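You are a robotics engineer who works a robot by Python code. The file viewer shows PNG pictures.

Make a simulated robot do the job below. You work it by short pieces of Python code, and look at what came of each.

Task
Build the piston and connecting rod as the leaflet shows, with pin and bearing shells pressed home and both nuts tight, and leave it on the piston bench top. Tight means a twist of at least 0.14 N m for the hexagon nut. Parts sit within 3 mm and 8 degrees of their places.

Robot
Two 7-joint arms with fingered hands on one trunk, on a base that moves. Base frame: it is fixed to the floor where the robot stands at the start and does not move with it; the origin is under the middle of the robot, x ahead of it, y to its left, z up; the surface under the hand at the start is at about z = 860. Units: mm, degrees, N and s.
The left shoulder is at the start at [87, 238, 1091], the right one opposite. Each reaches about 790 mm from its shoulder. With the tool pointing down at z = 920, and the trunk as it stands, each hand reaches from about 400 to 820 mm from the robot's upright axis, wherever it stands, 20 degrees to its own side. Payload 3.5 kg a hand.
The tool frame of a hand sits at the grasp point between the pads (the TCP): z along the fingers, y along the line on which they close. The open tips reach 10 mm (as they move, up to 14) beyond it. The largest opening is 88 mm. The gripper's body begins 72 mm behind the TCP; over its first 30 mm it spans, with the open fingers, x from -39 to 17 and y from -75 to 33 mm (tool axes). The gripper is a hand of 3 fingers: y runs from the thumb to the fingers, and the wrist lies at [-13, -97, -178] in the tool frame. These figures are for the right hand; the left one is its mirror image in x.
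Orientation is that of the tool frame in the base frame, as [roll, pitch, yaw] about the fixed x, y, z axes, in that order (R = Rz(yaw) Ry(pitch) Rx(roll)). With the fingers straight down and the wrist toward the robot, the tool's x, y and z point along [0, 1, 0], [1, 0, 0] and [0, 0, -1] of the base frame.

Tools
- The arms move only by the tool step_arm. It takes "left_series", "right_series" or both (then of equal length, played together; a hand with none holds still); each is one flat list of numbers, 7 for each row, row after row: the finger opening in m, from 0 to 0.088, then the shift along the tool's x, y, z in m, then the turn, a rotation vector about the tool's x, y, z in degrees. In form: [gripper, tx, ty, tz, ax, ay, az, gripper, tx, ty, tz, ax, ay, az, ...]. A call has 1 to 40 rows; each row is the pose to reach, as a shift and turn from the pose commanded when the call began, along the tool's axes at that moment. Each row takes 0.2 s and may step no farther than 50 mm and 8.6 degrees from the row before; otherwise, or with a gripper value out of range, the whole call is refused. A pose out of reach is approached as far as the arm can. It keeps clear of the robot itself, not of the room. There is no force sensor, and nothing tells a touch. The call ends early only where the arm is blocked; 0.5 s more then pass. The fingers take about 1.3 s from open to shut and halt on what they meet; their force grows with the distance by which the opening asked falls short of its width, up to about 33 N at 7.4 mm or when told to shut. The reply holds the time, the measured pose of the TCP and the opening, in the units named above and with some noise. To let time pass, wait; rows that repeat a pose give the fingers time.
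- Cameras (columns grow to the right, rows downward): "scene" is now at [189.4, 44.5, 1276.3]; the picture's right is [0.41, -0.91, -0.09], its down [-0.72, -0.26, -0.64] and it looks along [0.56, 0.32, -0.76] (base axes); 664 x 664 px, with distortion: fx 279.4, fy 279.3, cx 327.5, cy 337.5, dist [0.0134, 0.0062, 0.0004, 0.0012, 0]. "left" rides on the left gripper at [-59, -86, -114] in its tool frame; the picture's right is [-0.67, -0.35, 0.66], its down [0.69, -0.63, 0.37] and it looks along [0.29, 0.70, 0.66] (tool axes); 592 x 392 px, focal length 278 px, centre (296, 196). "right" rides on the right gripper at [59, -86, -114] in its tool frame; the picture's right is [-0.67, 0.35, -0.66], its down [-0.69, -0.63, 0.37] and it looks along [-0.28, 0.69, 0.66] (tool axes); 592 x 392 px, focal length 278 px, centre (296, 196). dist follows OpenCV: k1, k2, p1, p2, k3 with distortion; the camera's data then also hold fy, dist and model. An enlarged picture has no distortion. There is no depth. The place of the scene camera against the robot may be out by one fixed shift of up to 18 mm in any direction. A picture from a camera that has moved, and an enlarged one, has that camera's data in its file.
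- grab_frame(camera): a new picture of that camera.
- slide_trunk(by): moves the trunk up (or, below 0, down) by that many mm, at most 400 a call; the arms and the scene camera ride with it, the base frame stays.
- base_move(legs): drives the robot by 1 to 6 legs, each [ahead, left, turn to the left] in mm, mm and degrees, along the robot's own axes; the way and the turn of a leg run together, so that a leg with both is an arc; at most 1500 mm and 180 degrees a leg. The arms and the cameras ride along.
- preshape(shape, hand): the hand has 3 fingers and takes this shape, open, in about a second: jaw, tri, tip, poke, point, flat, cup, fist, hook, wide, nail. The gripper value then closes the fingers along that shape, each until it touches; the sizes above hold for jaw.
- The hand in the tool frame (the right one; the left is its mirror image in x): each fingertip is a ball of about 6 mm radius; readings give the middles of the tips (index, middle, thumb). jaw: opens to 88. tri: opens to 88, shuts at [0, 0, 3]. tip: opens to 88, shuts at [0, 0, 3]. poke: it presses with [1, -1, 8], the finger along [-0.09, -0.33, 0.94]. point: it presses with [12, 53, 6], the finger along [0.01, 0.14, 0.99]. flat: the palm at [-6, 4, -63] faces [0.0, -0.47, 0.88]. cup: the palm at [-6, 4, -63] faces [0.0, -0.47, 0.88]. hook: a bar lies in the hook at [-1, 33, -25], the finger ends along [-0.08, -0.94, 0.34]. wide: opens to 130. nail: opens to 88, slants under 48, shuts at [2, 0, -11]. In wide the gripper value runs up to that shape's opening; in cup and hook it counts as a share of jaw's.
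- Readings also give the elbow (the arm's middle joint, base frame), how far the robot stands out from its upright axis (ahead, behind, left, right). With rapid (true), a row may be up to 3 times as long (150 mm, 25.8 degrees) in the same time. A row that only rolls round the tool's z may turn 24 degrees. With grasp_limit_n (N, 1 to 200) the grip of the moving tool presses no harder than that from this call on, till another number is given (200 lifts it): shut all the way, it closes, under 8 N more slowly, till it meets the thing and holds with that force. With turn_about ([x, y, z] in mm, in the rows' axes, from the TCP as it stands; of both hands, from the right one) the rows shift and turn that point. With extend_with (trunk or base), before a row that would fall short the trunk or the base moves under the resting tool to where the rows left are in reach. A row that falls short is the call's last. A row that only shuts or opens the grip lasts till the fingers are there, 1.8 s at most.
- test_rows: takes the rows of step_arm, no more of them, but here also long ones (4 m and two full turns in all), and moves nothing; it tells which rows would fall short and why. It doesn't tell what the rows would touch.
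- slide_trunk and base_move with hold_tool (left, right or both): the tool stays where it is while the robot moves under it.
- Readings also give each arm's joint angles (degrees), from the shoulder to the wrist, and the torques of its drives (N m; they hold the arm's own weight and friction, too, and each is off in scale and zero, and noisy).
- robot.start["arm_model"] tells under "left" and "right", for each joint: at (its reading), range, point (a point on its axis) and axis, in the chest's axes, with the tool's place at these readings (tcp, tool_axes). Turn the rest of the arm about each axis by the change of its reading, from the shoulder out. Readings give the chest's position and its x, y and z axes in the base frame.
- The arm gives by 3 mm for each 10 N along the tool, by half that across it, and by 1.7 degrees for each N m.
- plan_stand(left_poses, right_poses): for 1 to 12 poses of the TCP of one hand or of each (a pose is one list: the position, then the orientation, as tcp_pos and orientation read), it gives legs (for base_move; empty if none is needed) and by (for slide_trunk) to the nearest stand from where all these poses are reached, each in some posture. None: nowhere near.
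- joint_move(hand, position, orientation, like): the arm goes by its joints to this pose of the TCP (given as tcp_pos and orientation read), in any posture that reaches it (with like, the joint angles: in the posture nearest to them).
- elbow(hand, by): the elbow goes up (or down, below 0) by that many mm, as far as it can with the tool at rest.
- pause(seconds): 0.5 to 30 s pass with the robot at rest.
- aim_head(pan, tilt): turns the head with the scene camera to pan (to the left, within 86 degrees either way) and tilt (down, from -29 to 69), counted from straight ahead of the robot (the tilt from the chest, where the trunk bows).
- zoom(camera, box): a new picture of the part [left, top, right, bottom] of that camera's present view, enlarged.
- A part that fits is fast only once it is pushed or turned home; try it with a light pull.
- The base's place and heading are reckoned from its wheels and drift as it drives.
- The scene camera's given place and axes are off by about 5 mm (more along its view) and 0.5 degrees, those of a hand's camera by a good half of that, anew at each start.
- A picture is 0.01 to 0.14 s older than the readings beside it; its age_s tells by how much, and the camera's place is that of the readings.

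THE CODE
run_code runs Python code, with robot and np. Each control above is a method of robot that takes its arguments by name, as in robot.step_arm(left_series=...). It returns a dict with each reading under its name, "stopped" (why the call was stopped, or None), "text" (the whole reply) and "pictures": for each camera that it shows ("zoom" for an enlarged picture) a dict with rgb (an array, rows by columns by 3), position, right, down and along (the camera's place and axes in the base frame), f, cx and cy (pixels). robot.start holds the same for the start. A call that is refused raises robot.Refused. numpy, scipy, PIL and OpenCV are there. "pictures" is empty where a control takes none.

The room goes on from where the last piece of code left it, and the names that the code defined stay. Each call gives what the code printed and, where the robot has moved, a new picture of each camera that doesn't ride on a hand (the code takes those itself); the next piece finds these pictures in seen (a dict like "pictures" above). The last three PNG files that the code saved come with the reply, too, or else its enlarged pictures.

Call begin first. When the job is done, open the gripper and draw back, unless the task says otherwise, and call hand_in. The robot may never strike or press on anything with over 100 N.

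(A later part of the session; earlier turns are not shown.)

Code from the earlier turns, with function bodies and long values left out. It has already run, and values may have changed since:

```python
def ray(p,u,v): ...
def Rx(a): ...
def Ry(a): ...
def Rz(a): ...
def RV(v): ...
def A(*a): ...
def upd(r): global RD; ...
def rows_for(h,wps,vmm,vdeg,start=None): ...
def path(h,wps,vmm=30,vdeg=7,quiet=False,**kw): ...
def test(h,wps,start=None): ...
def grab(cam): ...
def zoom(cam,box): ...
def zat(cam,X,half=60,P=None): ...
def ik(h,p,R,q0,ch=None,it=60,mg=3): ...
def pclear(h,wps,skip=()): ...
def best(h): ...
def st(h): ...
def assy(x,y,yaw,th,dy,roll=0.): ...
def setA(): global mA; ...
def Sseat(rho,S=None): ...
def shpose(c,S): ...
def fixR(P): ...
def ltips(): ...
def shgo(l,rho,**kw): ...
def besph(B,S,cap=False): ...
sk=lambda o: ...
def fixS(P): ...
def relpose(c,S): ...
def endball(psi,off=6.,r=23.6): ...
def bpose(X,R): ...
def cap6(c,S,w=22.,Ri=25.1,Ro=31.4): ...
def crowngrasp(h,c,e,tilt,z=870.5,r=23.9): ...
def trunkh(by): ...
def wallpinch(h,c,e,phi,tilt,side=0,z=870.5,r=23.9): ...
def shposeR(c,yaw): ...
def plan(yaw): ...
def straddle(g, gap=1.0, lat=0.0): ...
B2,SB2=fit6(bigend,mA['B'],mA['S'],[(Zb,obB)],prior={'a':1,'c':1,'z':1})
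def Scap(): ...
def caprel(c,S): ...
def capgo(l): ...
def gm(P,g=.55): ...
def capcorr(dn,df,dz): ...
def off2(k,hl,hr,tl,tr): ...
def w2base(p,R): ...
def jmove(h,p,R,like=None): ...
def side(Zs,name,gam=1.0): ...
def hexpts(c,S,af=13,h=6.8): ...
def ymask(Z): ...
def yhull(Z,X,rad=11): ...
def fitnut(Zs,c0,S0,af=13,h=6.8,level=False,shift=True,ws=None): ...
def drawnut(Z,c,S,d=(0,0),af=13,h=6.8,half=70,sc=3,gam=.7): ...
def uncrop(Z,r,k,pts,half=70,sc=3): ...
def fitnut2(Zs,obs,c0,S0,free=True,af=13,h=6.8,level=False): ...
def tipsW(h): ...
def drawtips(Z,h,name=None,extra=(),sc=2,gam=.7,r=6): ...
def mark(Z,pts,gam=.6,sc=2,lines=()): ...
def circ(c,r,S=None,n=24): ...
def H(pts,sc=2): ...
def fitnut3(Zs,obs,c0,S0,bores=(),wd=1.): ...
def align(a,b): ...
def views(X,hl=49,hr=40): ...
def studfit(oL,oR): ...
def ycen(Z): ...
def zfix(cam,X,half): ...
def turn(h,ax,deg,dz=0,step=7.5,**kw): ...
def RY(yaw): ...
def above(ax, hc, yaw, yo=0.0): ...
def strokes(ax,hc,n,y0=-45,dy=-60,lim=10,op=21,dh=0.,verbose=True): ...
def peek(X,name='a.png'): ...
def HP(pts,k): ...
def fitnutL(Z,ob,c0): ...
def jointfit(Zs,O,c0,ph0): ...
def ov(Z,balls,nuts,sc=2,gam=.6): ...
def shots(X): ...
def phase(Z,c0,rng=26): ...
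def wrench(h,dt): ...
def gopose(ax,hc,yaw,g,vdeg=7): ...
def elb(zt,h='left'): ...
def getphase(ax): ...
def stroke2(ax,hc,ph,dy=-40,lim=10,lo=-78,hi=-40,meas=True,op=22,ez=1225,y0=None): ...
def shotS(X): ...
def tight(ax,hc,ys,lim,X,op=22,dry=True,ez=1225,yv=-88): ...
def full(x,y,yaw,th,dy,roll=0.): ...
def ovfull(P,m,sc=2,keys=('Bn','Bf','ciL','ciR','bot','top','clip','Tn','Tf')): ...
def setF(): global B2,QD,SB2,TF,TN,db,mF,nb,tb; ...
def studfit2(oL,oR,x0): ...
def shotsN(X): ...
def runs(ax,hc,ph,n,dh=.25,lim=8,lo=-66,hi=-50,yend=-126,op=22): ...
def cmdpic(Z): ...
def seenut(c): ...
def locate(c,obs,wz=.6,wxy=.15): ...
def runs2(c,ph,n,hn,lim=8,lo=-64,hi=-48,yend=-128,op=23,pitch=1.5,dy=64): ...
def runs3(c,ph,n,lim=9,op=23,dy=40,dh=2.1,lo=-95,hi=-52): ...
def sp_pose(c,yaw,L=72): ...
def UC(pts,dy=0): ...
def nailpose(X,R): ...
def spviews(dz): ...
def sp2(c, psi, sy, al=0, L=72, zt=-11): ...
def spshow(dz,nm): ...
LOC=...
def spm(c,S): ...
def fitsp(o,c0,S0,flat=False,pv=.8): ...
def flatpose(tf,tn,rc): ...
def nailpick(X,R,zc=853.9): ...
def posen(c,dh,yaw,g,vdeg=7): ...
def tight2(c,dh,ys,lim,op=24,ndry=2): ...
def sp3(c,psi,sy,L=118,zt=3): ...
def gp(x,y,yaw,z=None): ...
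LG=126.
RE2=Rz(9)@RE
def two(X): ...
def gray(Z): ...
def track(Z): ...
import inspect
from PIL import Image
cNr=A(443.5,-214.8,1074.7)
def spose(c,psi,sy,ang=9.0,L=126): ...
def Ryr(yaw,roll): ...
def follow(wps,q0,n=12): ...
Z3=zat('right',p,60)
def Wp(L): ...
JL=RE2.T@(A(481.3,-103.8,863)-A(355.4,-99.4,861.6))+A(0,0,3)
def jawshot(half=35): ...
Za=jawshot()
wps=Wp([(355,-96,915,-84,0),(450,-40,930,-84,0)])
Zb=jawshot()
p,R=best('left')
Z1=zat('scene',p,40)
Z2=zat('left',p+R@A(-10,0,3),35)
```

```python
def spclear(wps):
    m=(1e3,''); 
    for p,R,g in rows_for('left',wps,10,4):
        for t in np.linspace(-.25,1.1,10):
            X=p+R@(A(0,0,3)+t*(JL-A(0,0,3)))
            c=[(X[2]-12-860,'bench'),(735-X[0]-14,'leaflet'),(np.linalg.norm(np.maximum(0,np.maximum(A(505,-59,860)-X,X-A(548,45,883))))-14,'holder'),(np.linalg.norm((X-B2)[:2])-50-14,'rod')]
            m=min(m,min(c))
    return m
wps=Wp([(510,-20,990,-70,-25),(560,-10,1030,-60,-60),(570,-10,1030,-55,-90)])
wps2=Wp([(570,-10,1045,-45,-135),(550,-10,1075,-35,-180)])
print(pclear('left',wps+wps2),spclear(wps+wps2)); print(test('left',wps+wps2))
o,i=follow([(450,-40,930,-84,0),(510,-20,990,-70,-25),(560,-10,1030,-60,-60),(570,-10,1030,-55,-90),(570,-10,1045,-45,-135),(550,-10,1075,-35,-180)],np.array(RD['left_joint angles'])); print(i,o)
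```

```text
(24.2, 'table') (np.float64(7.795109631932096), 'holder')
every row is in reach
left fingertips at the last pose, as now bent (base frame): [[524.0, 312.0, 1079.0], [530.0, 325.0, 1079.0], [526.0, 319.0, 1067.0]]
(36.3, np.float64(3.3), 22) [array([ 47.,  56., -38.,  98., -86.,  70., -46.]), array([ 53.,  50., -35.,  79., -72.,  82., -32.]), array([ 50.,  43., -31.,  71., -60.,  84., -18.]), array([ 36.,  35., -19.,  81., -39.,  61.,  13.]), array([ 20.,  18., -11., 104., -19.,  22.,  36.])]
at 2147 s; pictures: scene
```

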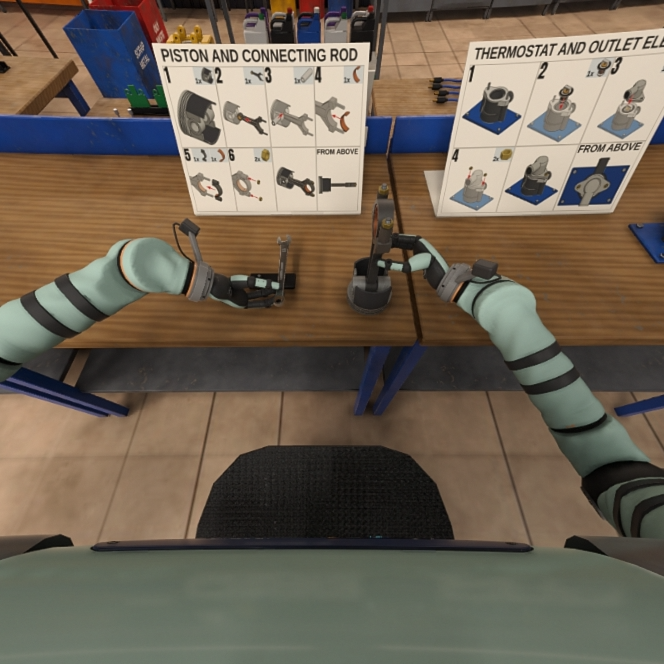

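```python
wps=Wp([(510,-20,995,-70,-25),(560,-10,1042,-60,-60),(570,-10,1045,-55,-90)])
print(pclear('left',wps),spclear(wps))
path('left',wps,vmm=12,vdeg=5)
Zc=jawshot(45)
Image.fromarray(np.concatenate([mark(Zb,[],sc=1),mark(Zc,[],sc=1)],1)).save('a.png')
```

```text
(24.1, 'table') (np.float64(29.463089055677486), 'holder')
left p [ 569.42  -10.45 1044.57] z [ 0.57 -0.82  0.  ] y [-0.82 -0.57  0.  ] open 0.1 err [-0.62 -0.35 -0.7 ] filt [-0.58 -0.45 -0.43] [-0.2   0.01 -0.2 ] q [50, 45, -30, 74, -59, 82, -16]
at 2152 s; pictures: scene, a.png
```

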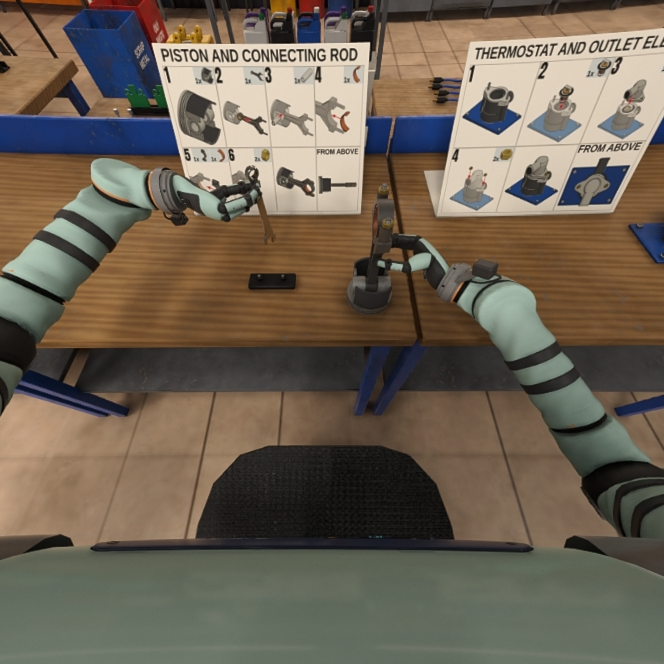

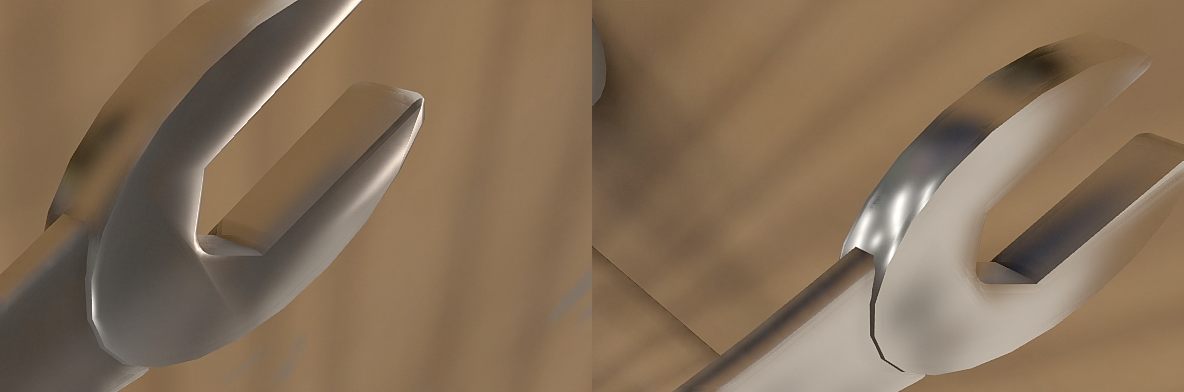

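```python
p,R=best('left')
Z1=zat('scene',p+A(0,0,-50),90); Z2=zat('left',p+R@A(-10,0,3),35)
Image.fromarray(drawtips(Z1,'left',None,sc=1.5,gam=.6)).save('a.png'); Image.fromarray(drawtips(Z2,'left',None,sc=2,gam=.6)).save('b.png')
print(RD['left_fingertips'],RD['left_opening'])
```

```text
[[-6.8, 3.0, 3.2], [7.5, 4.9, 4.6], [1.3, -8.4, 1.8]] 0.1
at 2152 s; pictures: a.png, b.png
```

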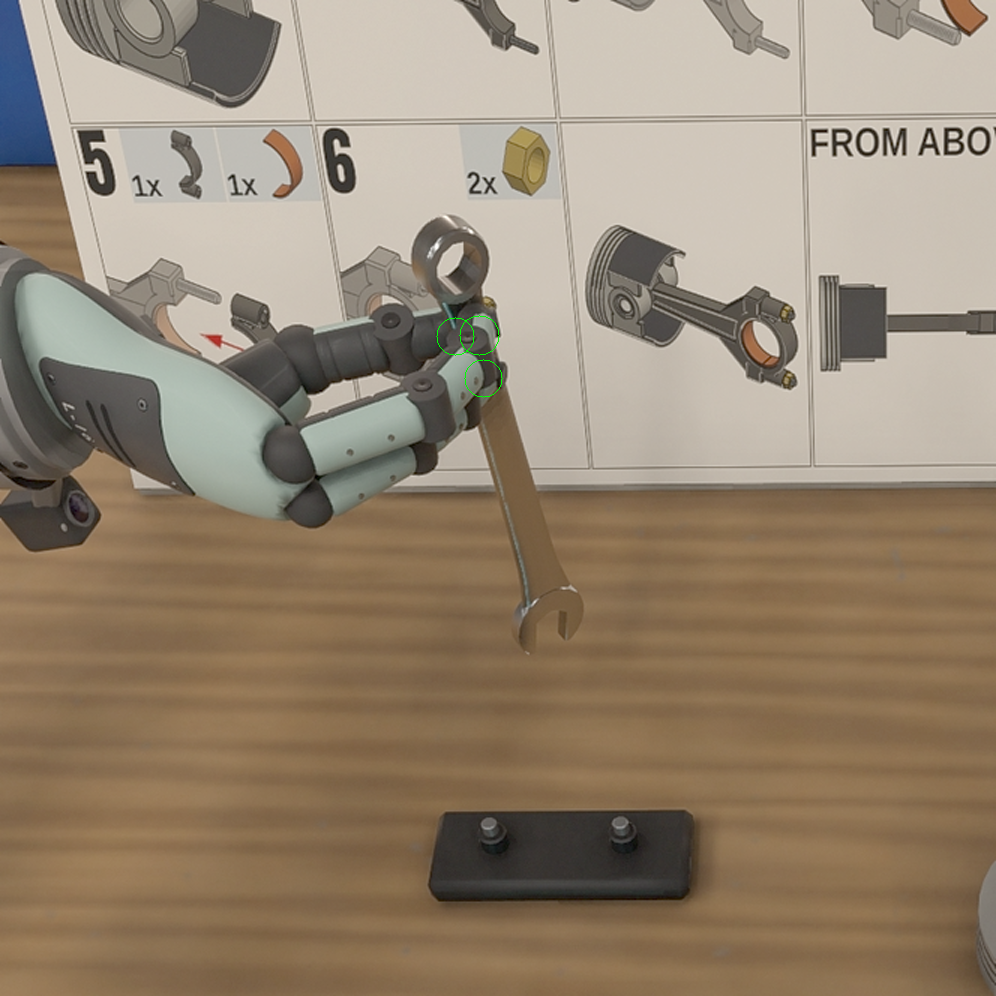

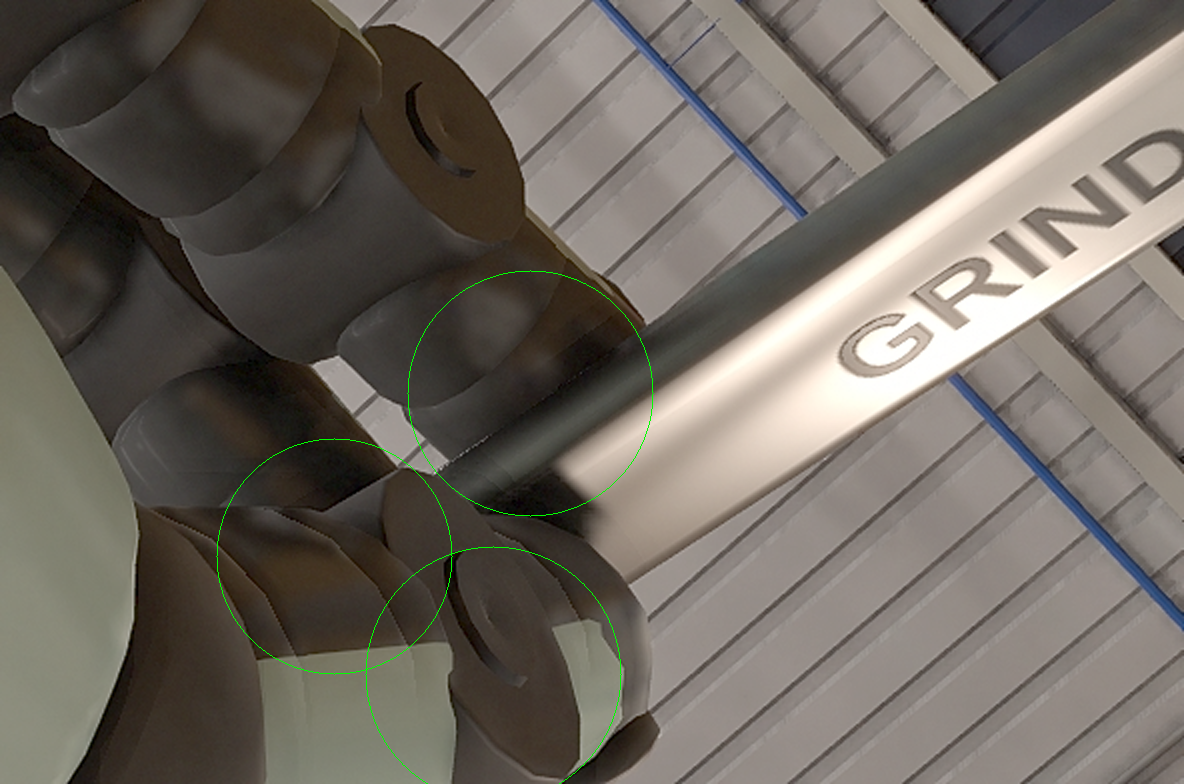

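```python
wps=Wp([(570,-10,1055,-45,-135),(550,-10,1075,-35,-180)])
print(pclear('left',wps),spclear(wps))
path('left',wps,vmm=12,vdeg=5)
def rawz(box): return upd_pic(robot.zoom(camera='left',box=box)) if 'upd_pic' in globals() else robot.zoom(camera='left',box=box)['pictures']['zoom']
Zl=grab('left'); Image.fromarray(mark(Zl,[],sc=2)).save('a.png')
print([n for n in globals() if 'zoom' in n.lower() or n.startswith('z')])
```

```text
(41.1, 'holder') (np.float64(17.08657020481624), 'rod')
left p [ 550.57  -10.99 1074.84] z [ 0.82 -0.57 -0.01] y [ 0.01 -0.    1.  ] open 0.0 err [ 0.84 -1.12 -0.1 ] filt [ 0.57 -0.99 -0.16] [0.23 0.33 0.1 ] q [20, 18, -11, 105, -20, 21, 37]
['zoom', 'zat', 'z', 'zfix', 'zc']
at 2156 s; pictures: scene, a.png
```

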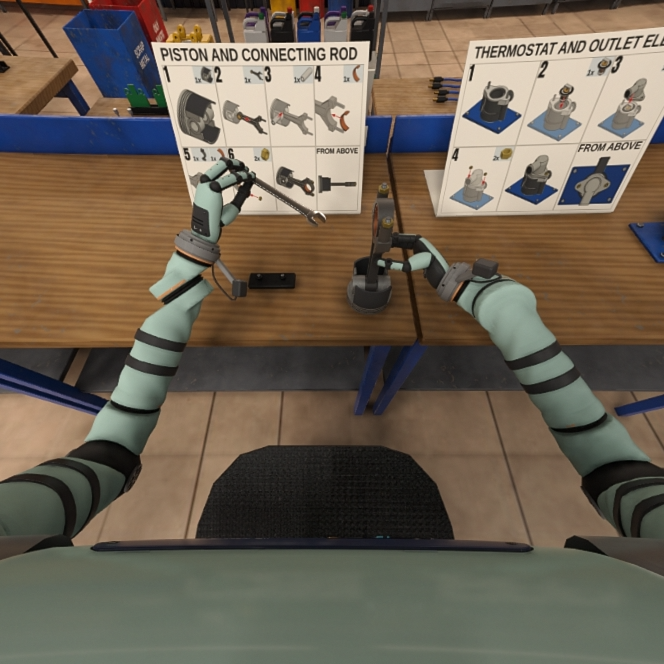

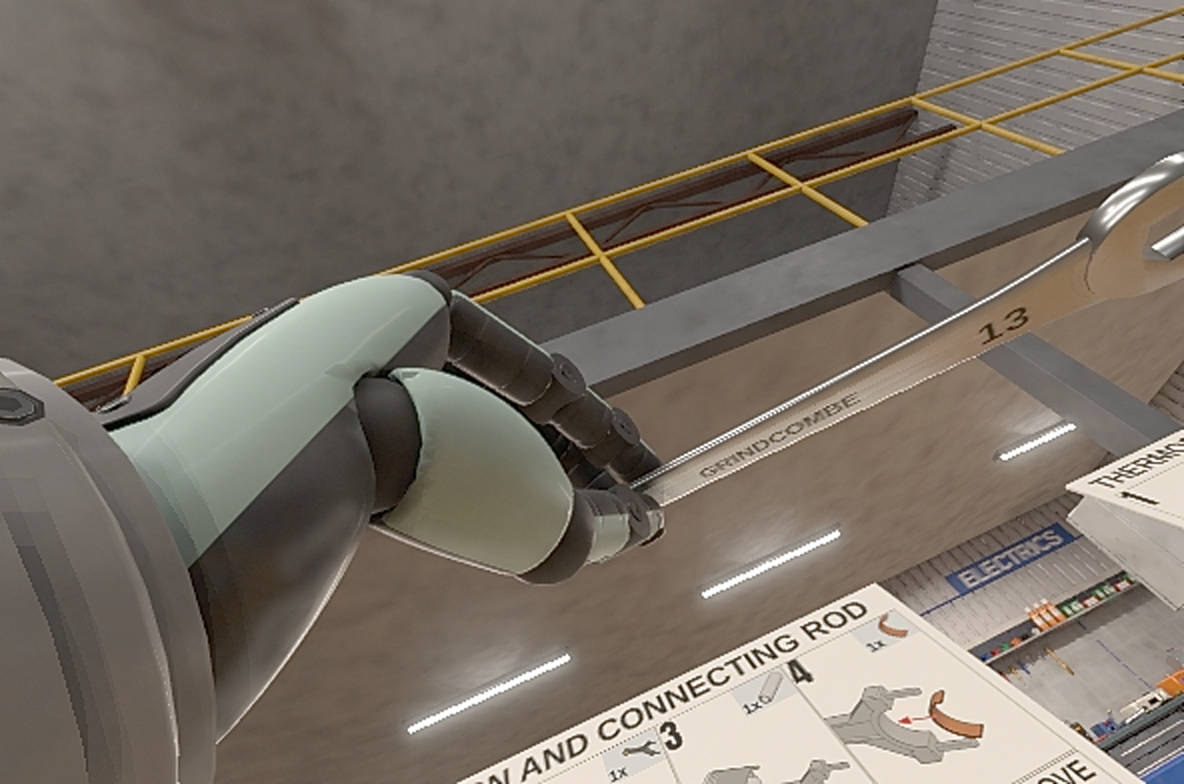

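```python
p,R=best('left'); print(RD['left_fingertips'])
Xj=p+R@A(-118,-12,38); print(Xj)
Z1=zat('scene',Xj,30); Z3=zat('right',Xj,70); Z4=zat('scene',p,35)
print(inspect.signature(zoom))
Z2=zoom('left',[492,50,592,170])
Image.fromarray(np.concatenate([mark(Z1,[Xj],sc=1),drawtips(Z4,'left',None,sc=1,gam=.6)],1)).save('a.png'); Image.fromarray(mark(Z3,[Xj],sc=2)).save('b.png'); Image.fromarray(mark(Z2,[Xj],sc=2)).save('c.png')
```

```text
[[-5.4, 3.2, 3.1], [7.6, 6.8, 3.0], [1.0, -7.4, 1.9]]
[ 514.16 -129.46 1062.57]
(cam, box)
at 2156 s; pictures: a.png, b.png, c.png
```

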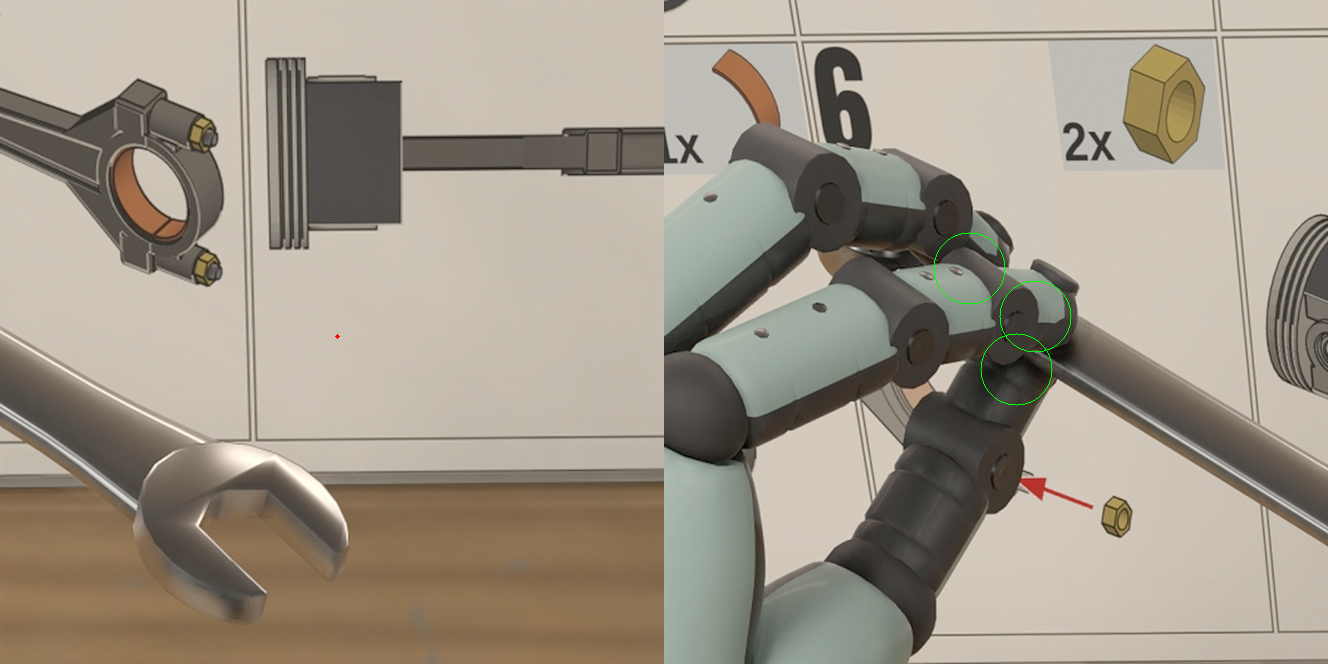

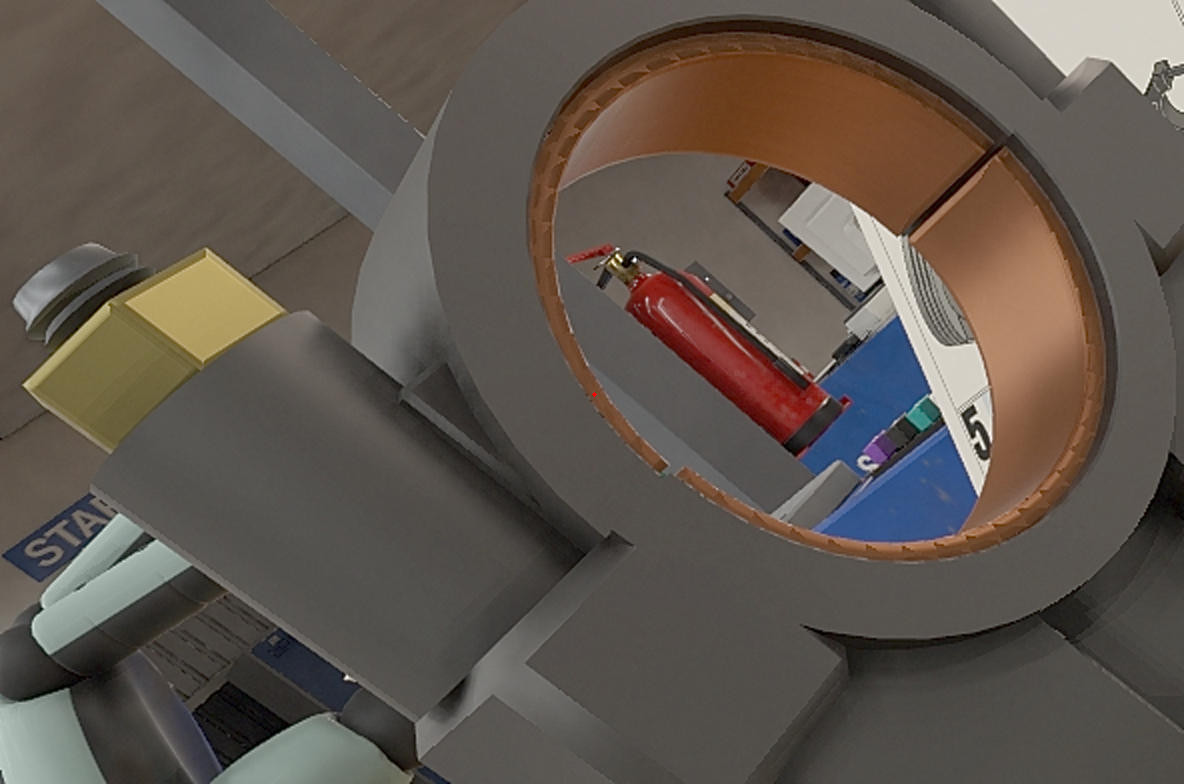

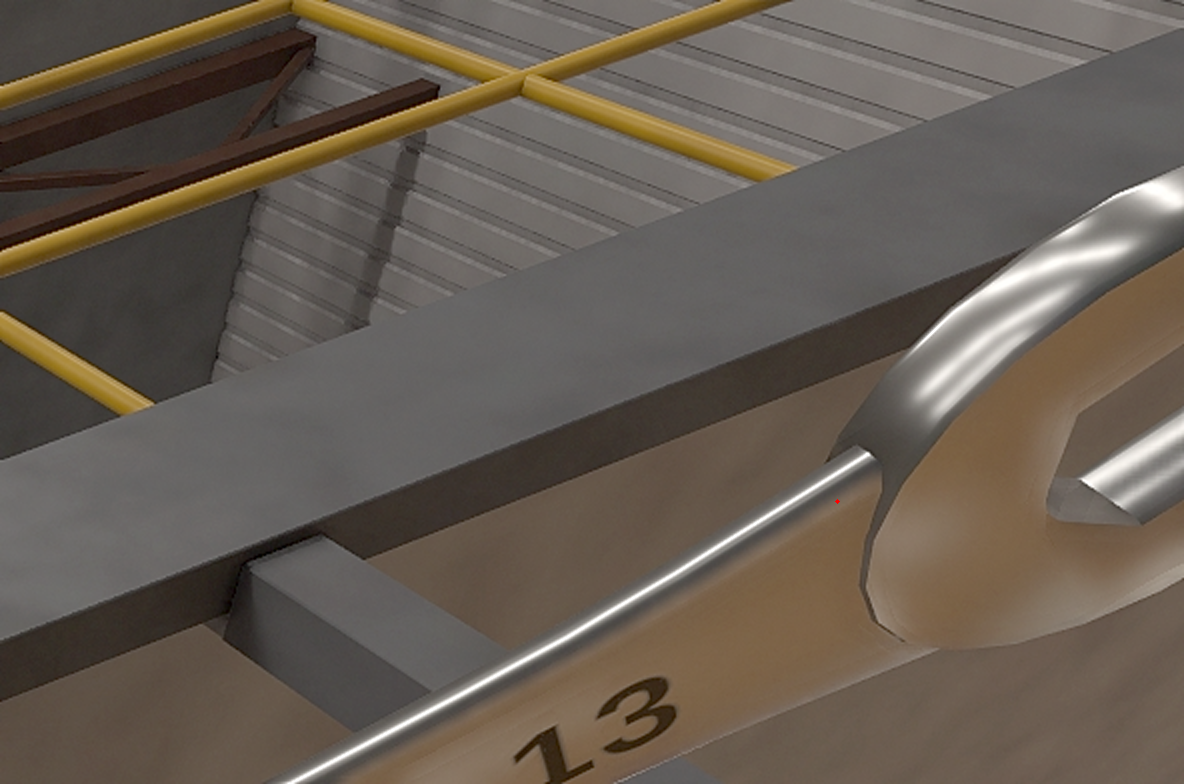

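```python
from scipy.optimize import least_squares
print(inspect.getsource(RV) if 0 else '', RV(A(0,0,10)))
def fitsp(obs,c0,S0,gw=0.5,quiet=False):
    p,R=best('left'); G=p+R@A(0,-1.5,3)
    def res(x):
        c=c0+x[:3]; S=RV(x[3:])@S0; r=[]
        for Z,k,uv in obs:
            X=c+S@LOC[k]; o,d=ray(Z,*uv); r+=list(np.cross(X-o,d))
        r+=list(gw*(c+S@A(-LG,-2.5,0)-G)); r+=list(x[3:]*.02)
        return r
    s=least_squares(res,np.zeros(6)); c=c0+s.x[:3]; S=RV(s.x[3:])@S0
    if not quiet: print('rms',np.sqrt(np.mean(s.fun**2)).round(2),'c',c.round(1),'shank',S[:,0].round(3),'normal',S[:,2].round(3),'in tool',(R.T@(c-p)).round(1),'grip err',(c+S@A(-LG,-2.5,0)-G).round(1))
    return c,S
S0=Rz(-107)@Rx(180)
obs=[(Z1,'cnb',(197,527)),(Z1,'cfb',(267,489)),(Z1,'tnb',(267,590)),(Z1,'tfb',(348,541)),(Z2,'cn',H([1078,412])),(Z2,'cf',H([1143,524])),(Z2,'cfb',H([1080,478]))]
cS,SS=fitsp(obs,Xj,S0)
m=spm(cS,SS); P_=np.array([m[k] for k in LOC if k[0]!='r'])
Image.fromarray(np.concatenate([mark(Z1,[P_],sc=1)[272:],mark(Z2,[P_],sc=1)],1)).save('a.png')
```

```text
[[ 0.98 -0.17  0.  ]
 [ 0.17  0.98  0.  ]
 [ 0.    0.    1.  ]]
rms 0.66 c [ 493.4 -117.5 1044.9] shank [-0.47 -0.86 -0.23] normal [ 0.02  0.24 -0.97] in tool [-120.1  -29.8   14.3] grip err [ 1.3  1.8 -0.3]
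at 2156 s; pictures: a.png
```

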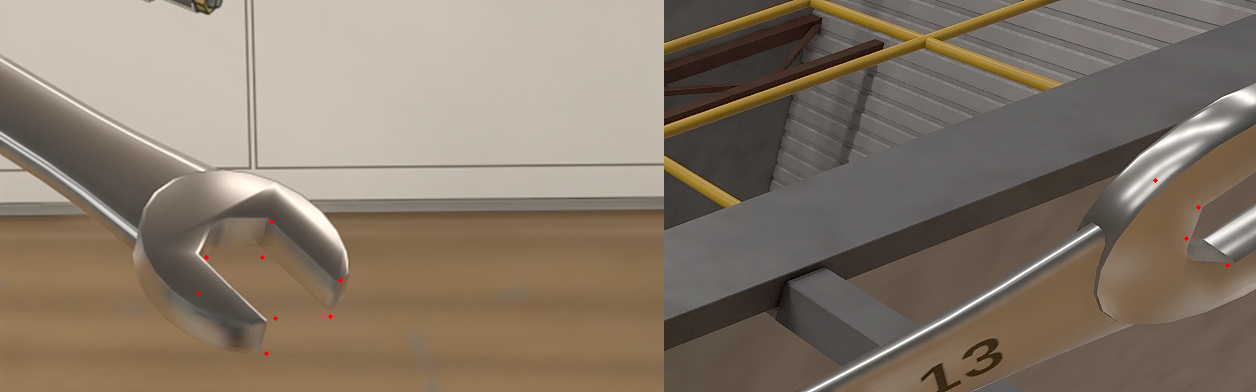

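```python
p,R=best('left'); cT=R.T@(cS-p); ST=R.T@SS
def hpose(c,psi,tilt=0,roll=0):
    S=Rz(psi+180)@Ry(tilt)@Rx(180+roll); R=S@ST.T; return c-R@cT,R
def odir(psi): a=np.radians(psi+180-15); return A(np.cos(a),np.sin(a),0)
psi=86.4
c1=cNr-35*odir(psi)+A(0,0,3)
p1,R1=hpose(c1,psi); print(p1,R1.round(2))
pm,Rm=hpose(A(480,-110,1075),75)
wps=[(pm,Rm,0),(p1,R1,0)]
print(pclear('left',wps)); print(test('left',wps+[(*hpose(cNr,psi),0),(*hpose(cNr,psi-25),0)]))
print(pclear('left',[(*hpose(cNr,psi),0),(*hpose(cNr,psi-25),0)]))
q=np.array(RD['left_joint angles'])
for p_,R_,g in rows_for('left',wps+[(*hpose(cNr,psi),0),(*hpose(cNr,psi-25),0)],20,5):
    q,ok=ik('left',p_,R_,q); print(q.round().astype(int),ok,end='; ')
```

```text
[ 461.53  -57.28 1079.55] [[ 0.19 -0.08  0.98]
 [ 0.96  0.23 -0.17]
 [-0.21  0.97  0.12]]
(54.3, 'table')
every row is in reach
left fingertips at the last pose, as now bent (base frame): [[494.0, 212.0, 1081.0], [500.0, 225.0, 1081.0], [497.0, 216.0, 1070.0]]
(52.3, 'table')
[ 17  13  -8 106 -20  21  35] True; [ 14   8  -7 109 -20  21  32] True; [ 11   2  -5 111 -21  21  29] True; [  8  -3  -4 112 -21  22  26] True; [  6  -7  -6 114 -23  22  23] True; [  4 -12  -8 115 -25  23  19] True; [  1 -16 -10 116 -28  24  15] True; [ -2 -20 -13 116 -29  26  10] True; [ -4 -20 -18 116 -19  27  -5] True; [ -4 -20 -21 115 -14  28 -12] True; [ -5 -20 -24 114 -10  30 -19] True; [ -1 -16 -23 113  -8  27 -13] True; [  3 -12 -22 112  -5  24  -8] True; [  7  -8 -21 111  -2  23  -4] True; [ 11  -3 -21 109   0  22   1] True; [ 15   1 -21 106   3  23   6] True;
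at 2156 s; pictures: scene
```

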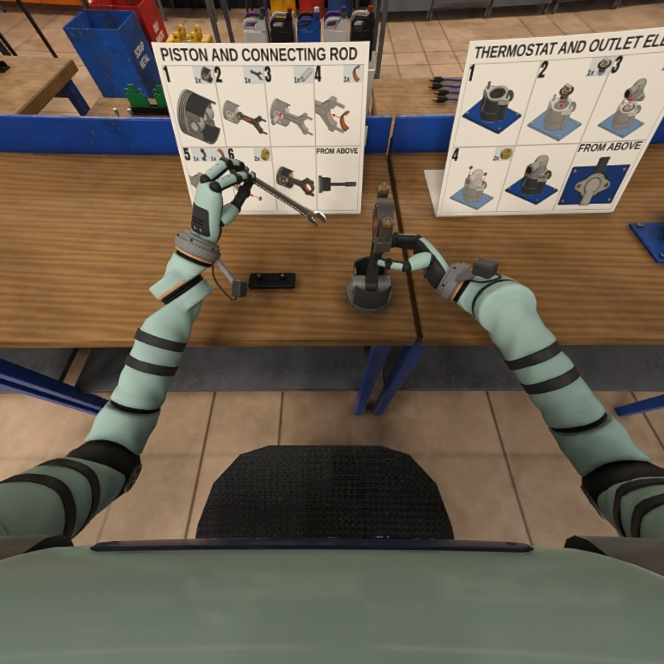

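```python
path('left',[(pm,Rm,0)],vmm=10,vdeg=3); print(RD['left_elbow'])
upd(robot.elbow(hand='left',by=40.)); st('left'); print(RD['left_elbow'])
Z1=zat('scene',A(480,-110,1075),40); Image.fromarray(mark(Z1,[A(480,-110,1075)],sc=1)).save('a.png')
```

```text
left p [ 511.42   10.09 1076.37] z [ 0.93 -0.36  0.11] y [-0.03  0.24  0.97] open 0.0 err [-0.13 -0.14 -0.65] filt [ 0.12 -0.44 -0.48] [0.08 0.19 0.02] q [8, -3, -5, 113, -21, 21, 26]
[41.7, 339.0, 870.0]
left p [ 510.98   10.38 1076.25] z [ 0.93 -0.36  0.11] y [-0.03  0.24  0.97] open 0.0 err [-0.88  0.2  -0.75] filt [-0.32 -0.16 -0.6 ] [0.12 0.28 0.1 ] q [16, 28, -28, 114, 57, 42, -48]
[66.1, 486.2, 902.1]
at 2160 s; pictures: scene, a.png
```

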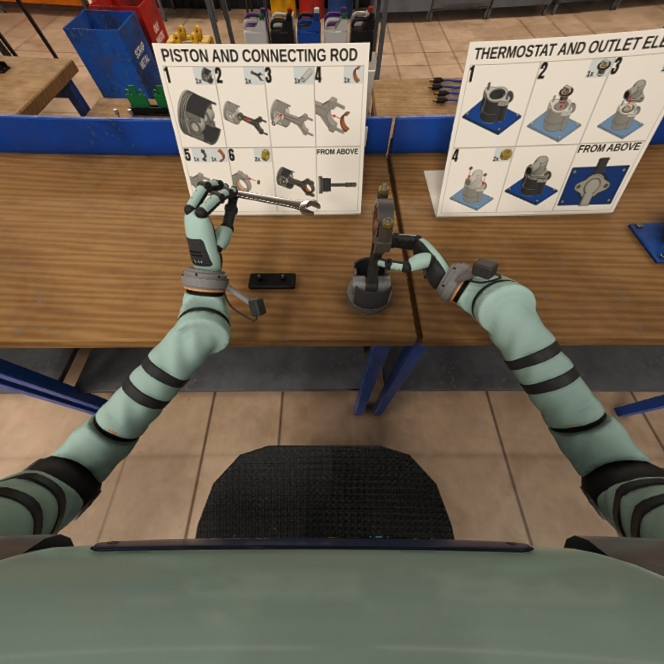

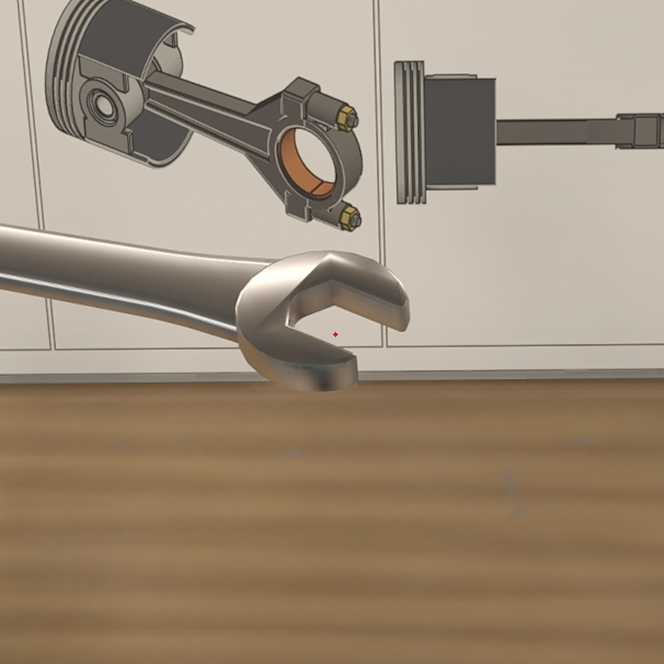

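```python
wps=[(p1,R1,0)]; print(pclear('left',wps)); path('left',wps,vmm=8,vdeg=3)
Xm=(c1+cNr)/2
Z1=zat('scene',Xm,32); Z3=zat('right',Xm,50); Z2=zoom('left',[492,50,592,170])
Image.fromarray(mark(Z1,[c1,cNr],sc=1.5,gam=.8)).save('a.png'); Image.fromarray(mark(Z3,[c1,cNr],sc=2,gam=.8)).save('b.png'); Image.fromarray(mark(Z2,[c1,cNr],sc=2,gam=.8)).save('c.png')
```

```text
(56.4, 'table')
left p [ 461.47  -57.53 1079.26] z [ 0.98 -0.17  0.12] y [-0.07  0.23  0.97] open 0.0 err [ 0.06 -0.29 -0.15] filt [-0.05 -0.25 -0.29] [ 0.02  0.11 -0.06] q [11, 11, -36, 117, 51, 48, -73]
at 2163 s; pictures: scene, a.png, b.png, c.png
```

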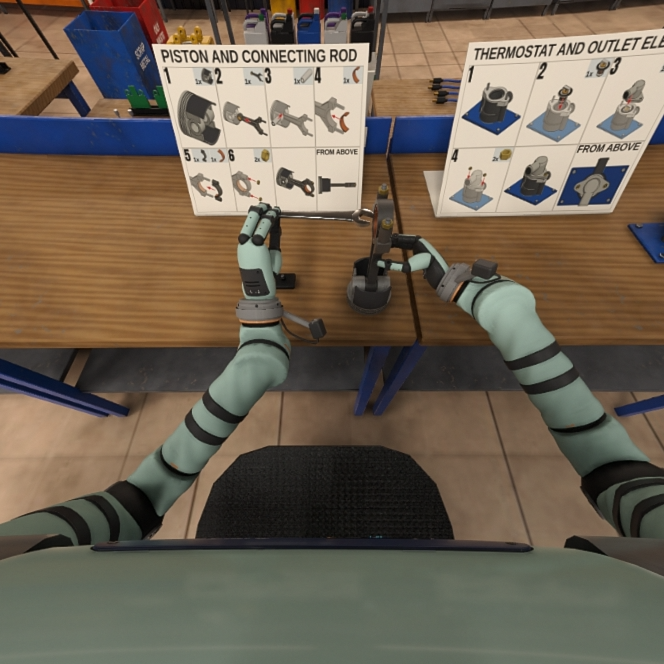

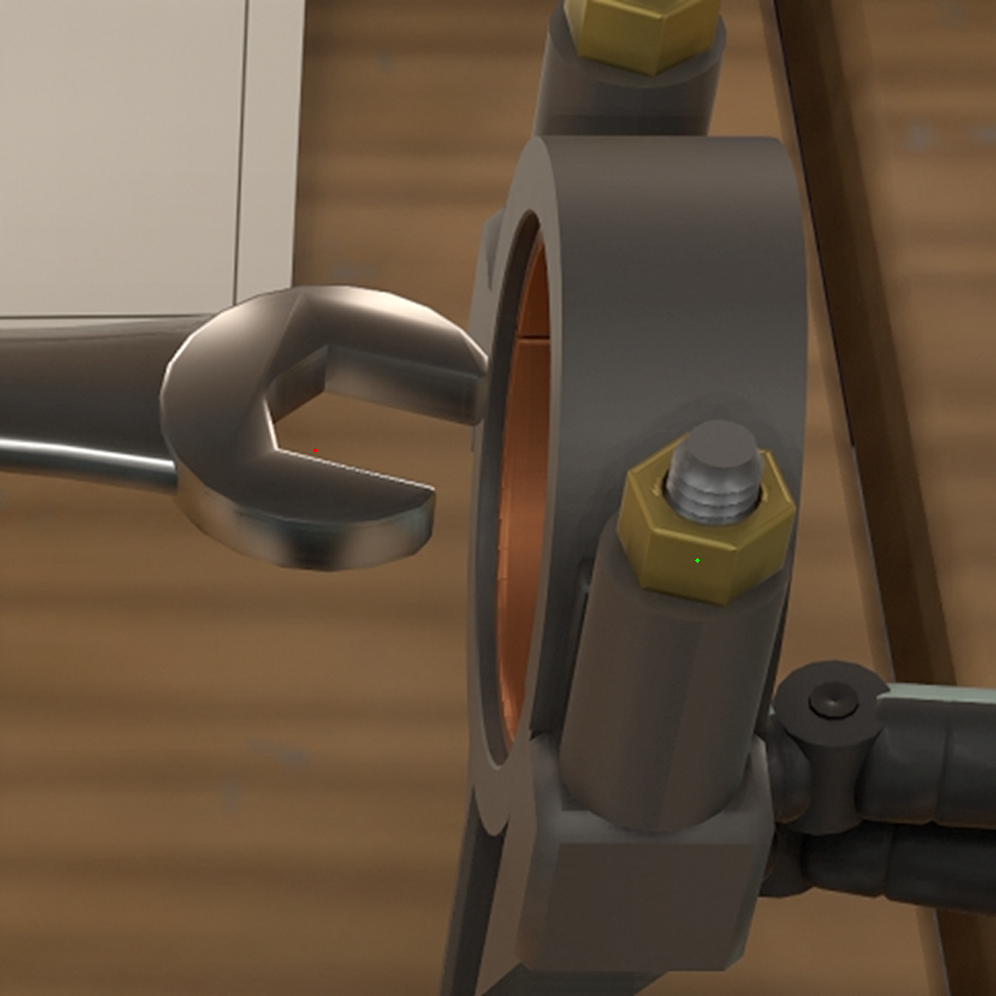

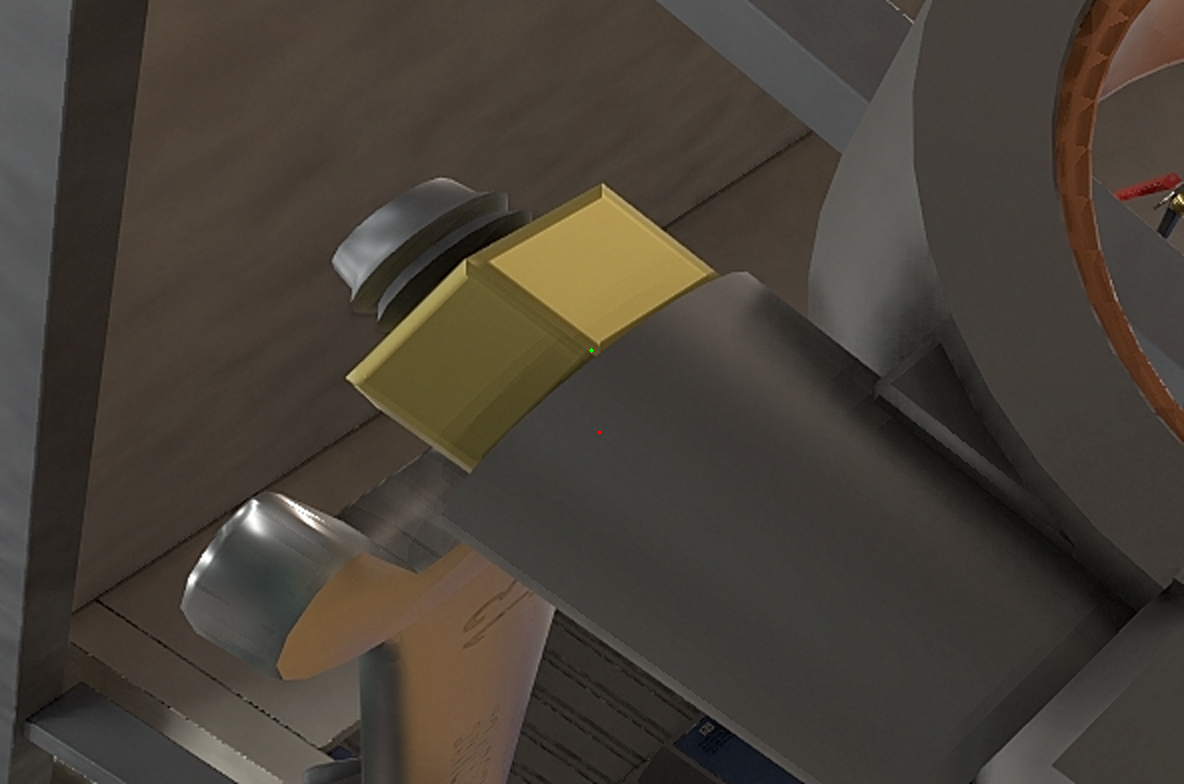

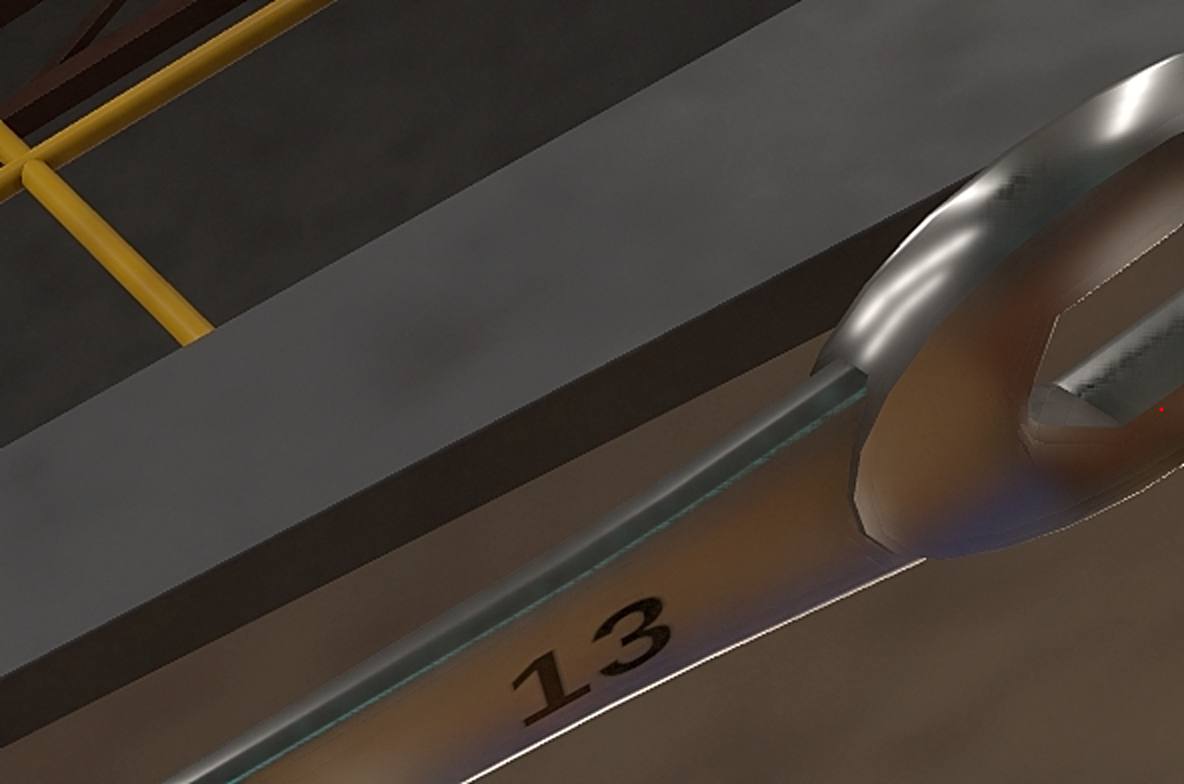

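```python
def fitnut(obs,c0,a0,quiet=False):
    # obs: (Z, corner index k (angle a0+60k), top?, uv)
    def pt(x,k,top): a=np.radians(a0+x[3]+60*k); return c0+x[:3]+A(7.4*np.cos(a),7.4*np.sin(a),3.25 if top else -3.25)
    def res(x):
        r=[]
        for Z,k,top,uv in obs:
            o,d=ray(Z,*uv); r+=list(np.cross(pt(x,k,top)-o,d))
        return r+list(x[:3]*.02)
    s=least_squares(res,np.zeros(4)); 
    if not quiet: print('nut rms',np.sqrt(np.mean(s.fun**2)).round(2),(c0+s.x[:3]).round(1),'corner dir',round(a0+s.x[3],1))
    return c0+s.x[:3],a0+s.x[3]
h15=lambda u,v:H([u,v],1.5); h2=lambda u,v:H([u,v],2)
cn_,an_=fitnut([(Z1,1,1,h15(628,472)),(Z1,2,1,h15(655,527)),(Z1,3,1,h15(734,546)),(Z1,4,1,h15(794,503)),(Z1,3,0,h15(725,604)),(Z1,2,0,h15(642,587)),(Z3,3,1,h2(346,378)),(Z3,4,1,h2(468,260)),(Z3,5,1,h2(603,184)),(Z3,4,0,h2(598,354))],cNr,11.4)
obs=[(Z1,'cnb',h15(277,450)),(Z1,'cfb',h15(327,347)),(Z1,'tnb',h15(434,490)),(Z1,'cf',h15(326,390)),(Z1,'tf',h15(474,425)),(Z1,'tn',h15(432,537)),(Z3,'tn',h2(366,553)),(Z3,'cn',h2(417,574)),(Z3,'tnb',h2(280,495))]
cS,SS=fitsp(obs,c1,Rz(psi+180)@Rx(180),gw=.3)
cS2,SS2=fitsp(obs+[(Z2,'cn',h2(1058,316)),(Z2,'cf',h2(1122,425)),(Z2,'cfb',h2(1058,386))],c1,Rz(psi+180)@Rx(180),gw=.3)
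m=spm(cS,SS); P_=np.array([m[k] for k in LOC if k[0]!='r']); N_=hexpts(cn_,Rz(an_+30),13,6.5)
Image.fromarray(mark(Z1,[P_,N_],sc=1.5,gam=.8)[200:700]).save('a.png'); Image.fromarray(mark(Z3,[P_,N_],sc=2,gam=.8)).save('b.png')
```

```text
nut rms 0.74 [ 444.3 -215.1 1077.2] corner dir 4.8
rms 0.66 c [ 449.  -183.2 1083.1] shank [-0.11 -0.99  0.04] normal [ 0.19 -0.06 -0.98] in tool [-123.6  -24.1    9.9] grip err [0.3 0.2 0.2]
rms 0.69 c [ 449.6 -183.1 1082.5] shank [-0.11 -0.99  0.03] normal [ 0.1  -0.04 -0.99] in tool [-123.3  -24.7   10.4] grip err [0.9 0.2 0.4]
at 2163 s; pictures: a.png, b.png
```

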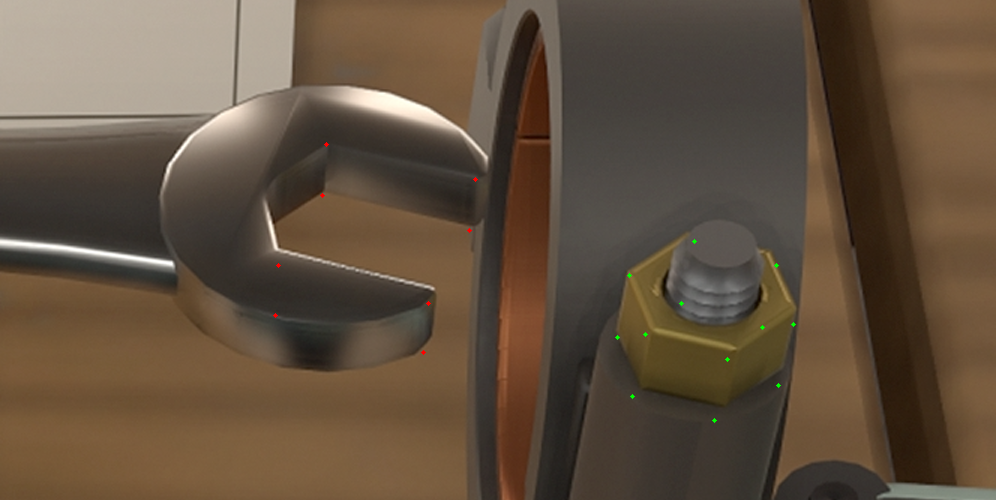

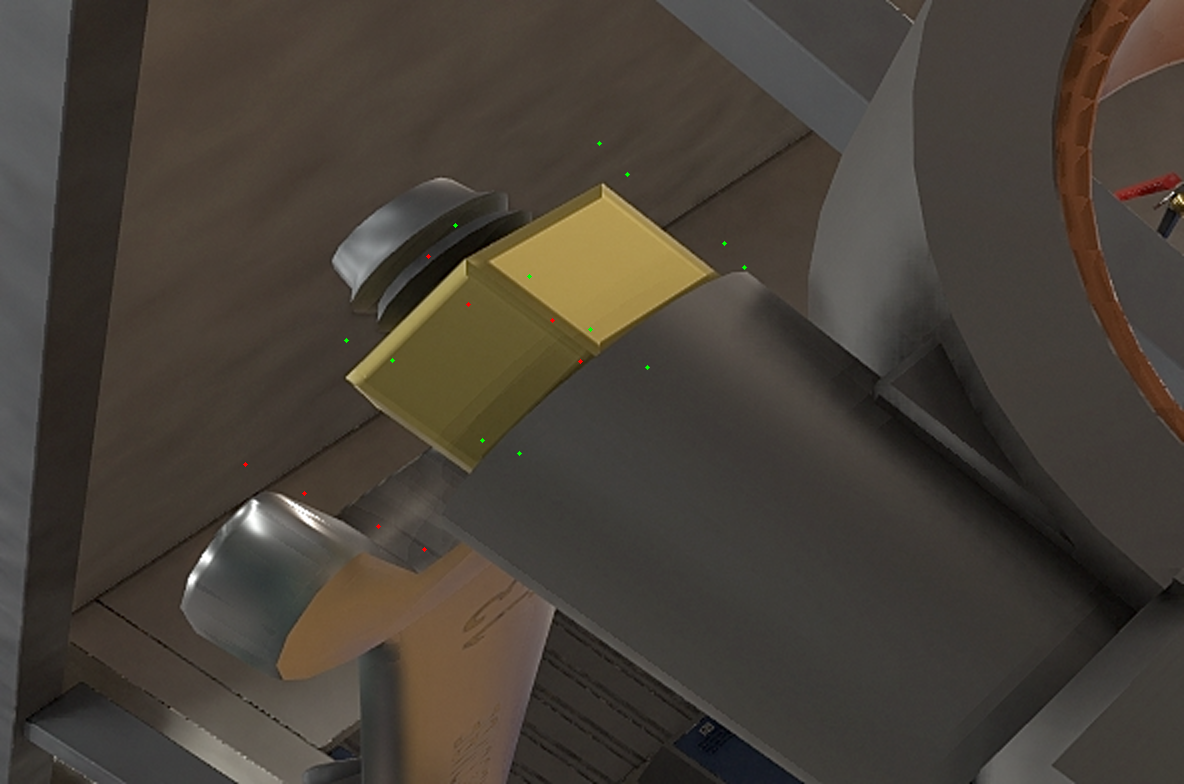

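```python
def regnut(Z,ob,c0,a0,quiet=False):
    def pt(x,k,top): a=np.radians(a0+x[2]+60*k); return c0+A(7.4*np.cos(a),7.4*np.sin(a),3.25 if top else -3.25)
    def sh(x): Q=dict(Z); Q['position']=Z['position']+x[0]*Z['right']+x[1]*Z['down']; return Q
    def res(x):
        Q=sh(x); r=[]
        for k,top,uv in ob:
            o,d=ray(Q,*uv); r+=list(np.cross(pt(x,k,top)-o,d))
        return r
    s=least_squares(res,np.zeros(3))
    if not quiet: print('reg rms',np.sqrt(np.mean(s.fun**2)).round(2),'shift',s.x[:2].round(1),'corner dir',round(a0+s.x[2],1))
    return sh(s.x),a0+s.x[2]
Q1,a1_=regnut(Z1,[(1,1,h15(628,472)),(2,1,h15(655,527)),(3,1,h15(734,546)),(4,1,h15(794,503)),(3,0,h15(725,604)),(2,0,h15(642,587))],cNr,11.4)
Q3,a3_=regnut(Z3,[(3,1,h2(346,378)),(4,1,h2(468,260)),(5,1,h2(603,184)),(4,0,h2(598,354))],cNr,11.4)
obs=[(Q1,'cnb',h15(277,450)),(Q1,'cfb',h15(327,347)),(Q1,'tnb',h15(434,490)),(Q1,'cf',h15(326,390)),(Q1,'tf',h15(474,425)),(Q1,'tn',h15(432,537)),(Q3,'tn',h2(366,553)),(Q3,'cn',h2(417,574)),(Q3,'tnb',h2(280,495))]
cS,SS=fitsp(obs,c1,Rz(psi+180)@Rx(180),gw=.3)
m=spm(cS,SS); P_=np.array([m[k] for k in LOC if k[0]!='r']); N_=hexpts(cNr,Rz(a1_+30),13,6.5)
Image.fromarray(mark(Q1,[P_,N_],sc=1.5,gam=.8)[200:700]).save('a.png'); Image.fromarray(mark(Q3,[P_,N_],sc=2,gam=.8)).save('b.png')
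print(Z1['position'],Z3['position'])
```

```text
reg rms 0.1 shift [-0.6  3.7] corner dir 12.1
reg rms 0.11 shift [1.9 0.4] corner dir 11.3
rms 0.32 c [ 448.8 -183.3 1079.9] shank [-0.1  -0.99  0.02] normal [ 0.11 -0.03 -0.99] in tool [-123.   -27.2    9.3] grip err [-0.5  0.2 -0.5]
[ 127.26 -134.46 1340.88] [ 390.17 -333.89 1049.68]
at 2163 s; pictures: a.png, b.png
```

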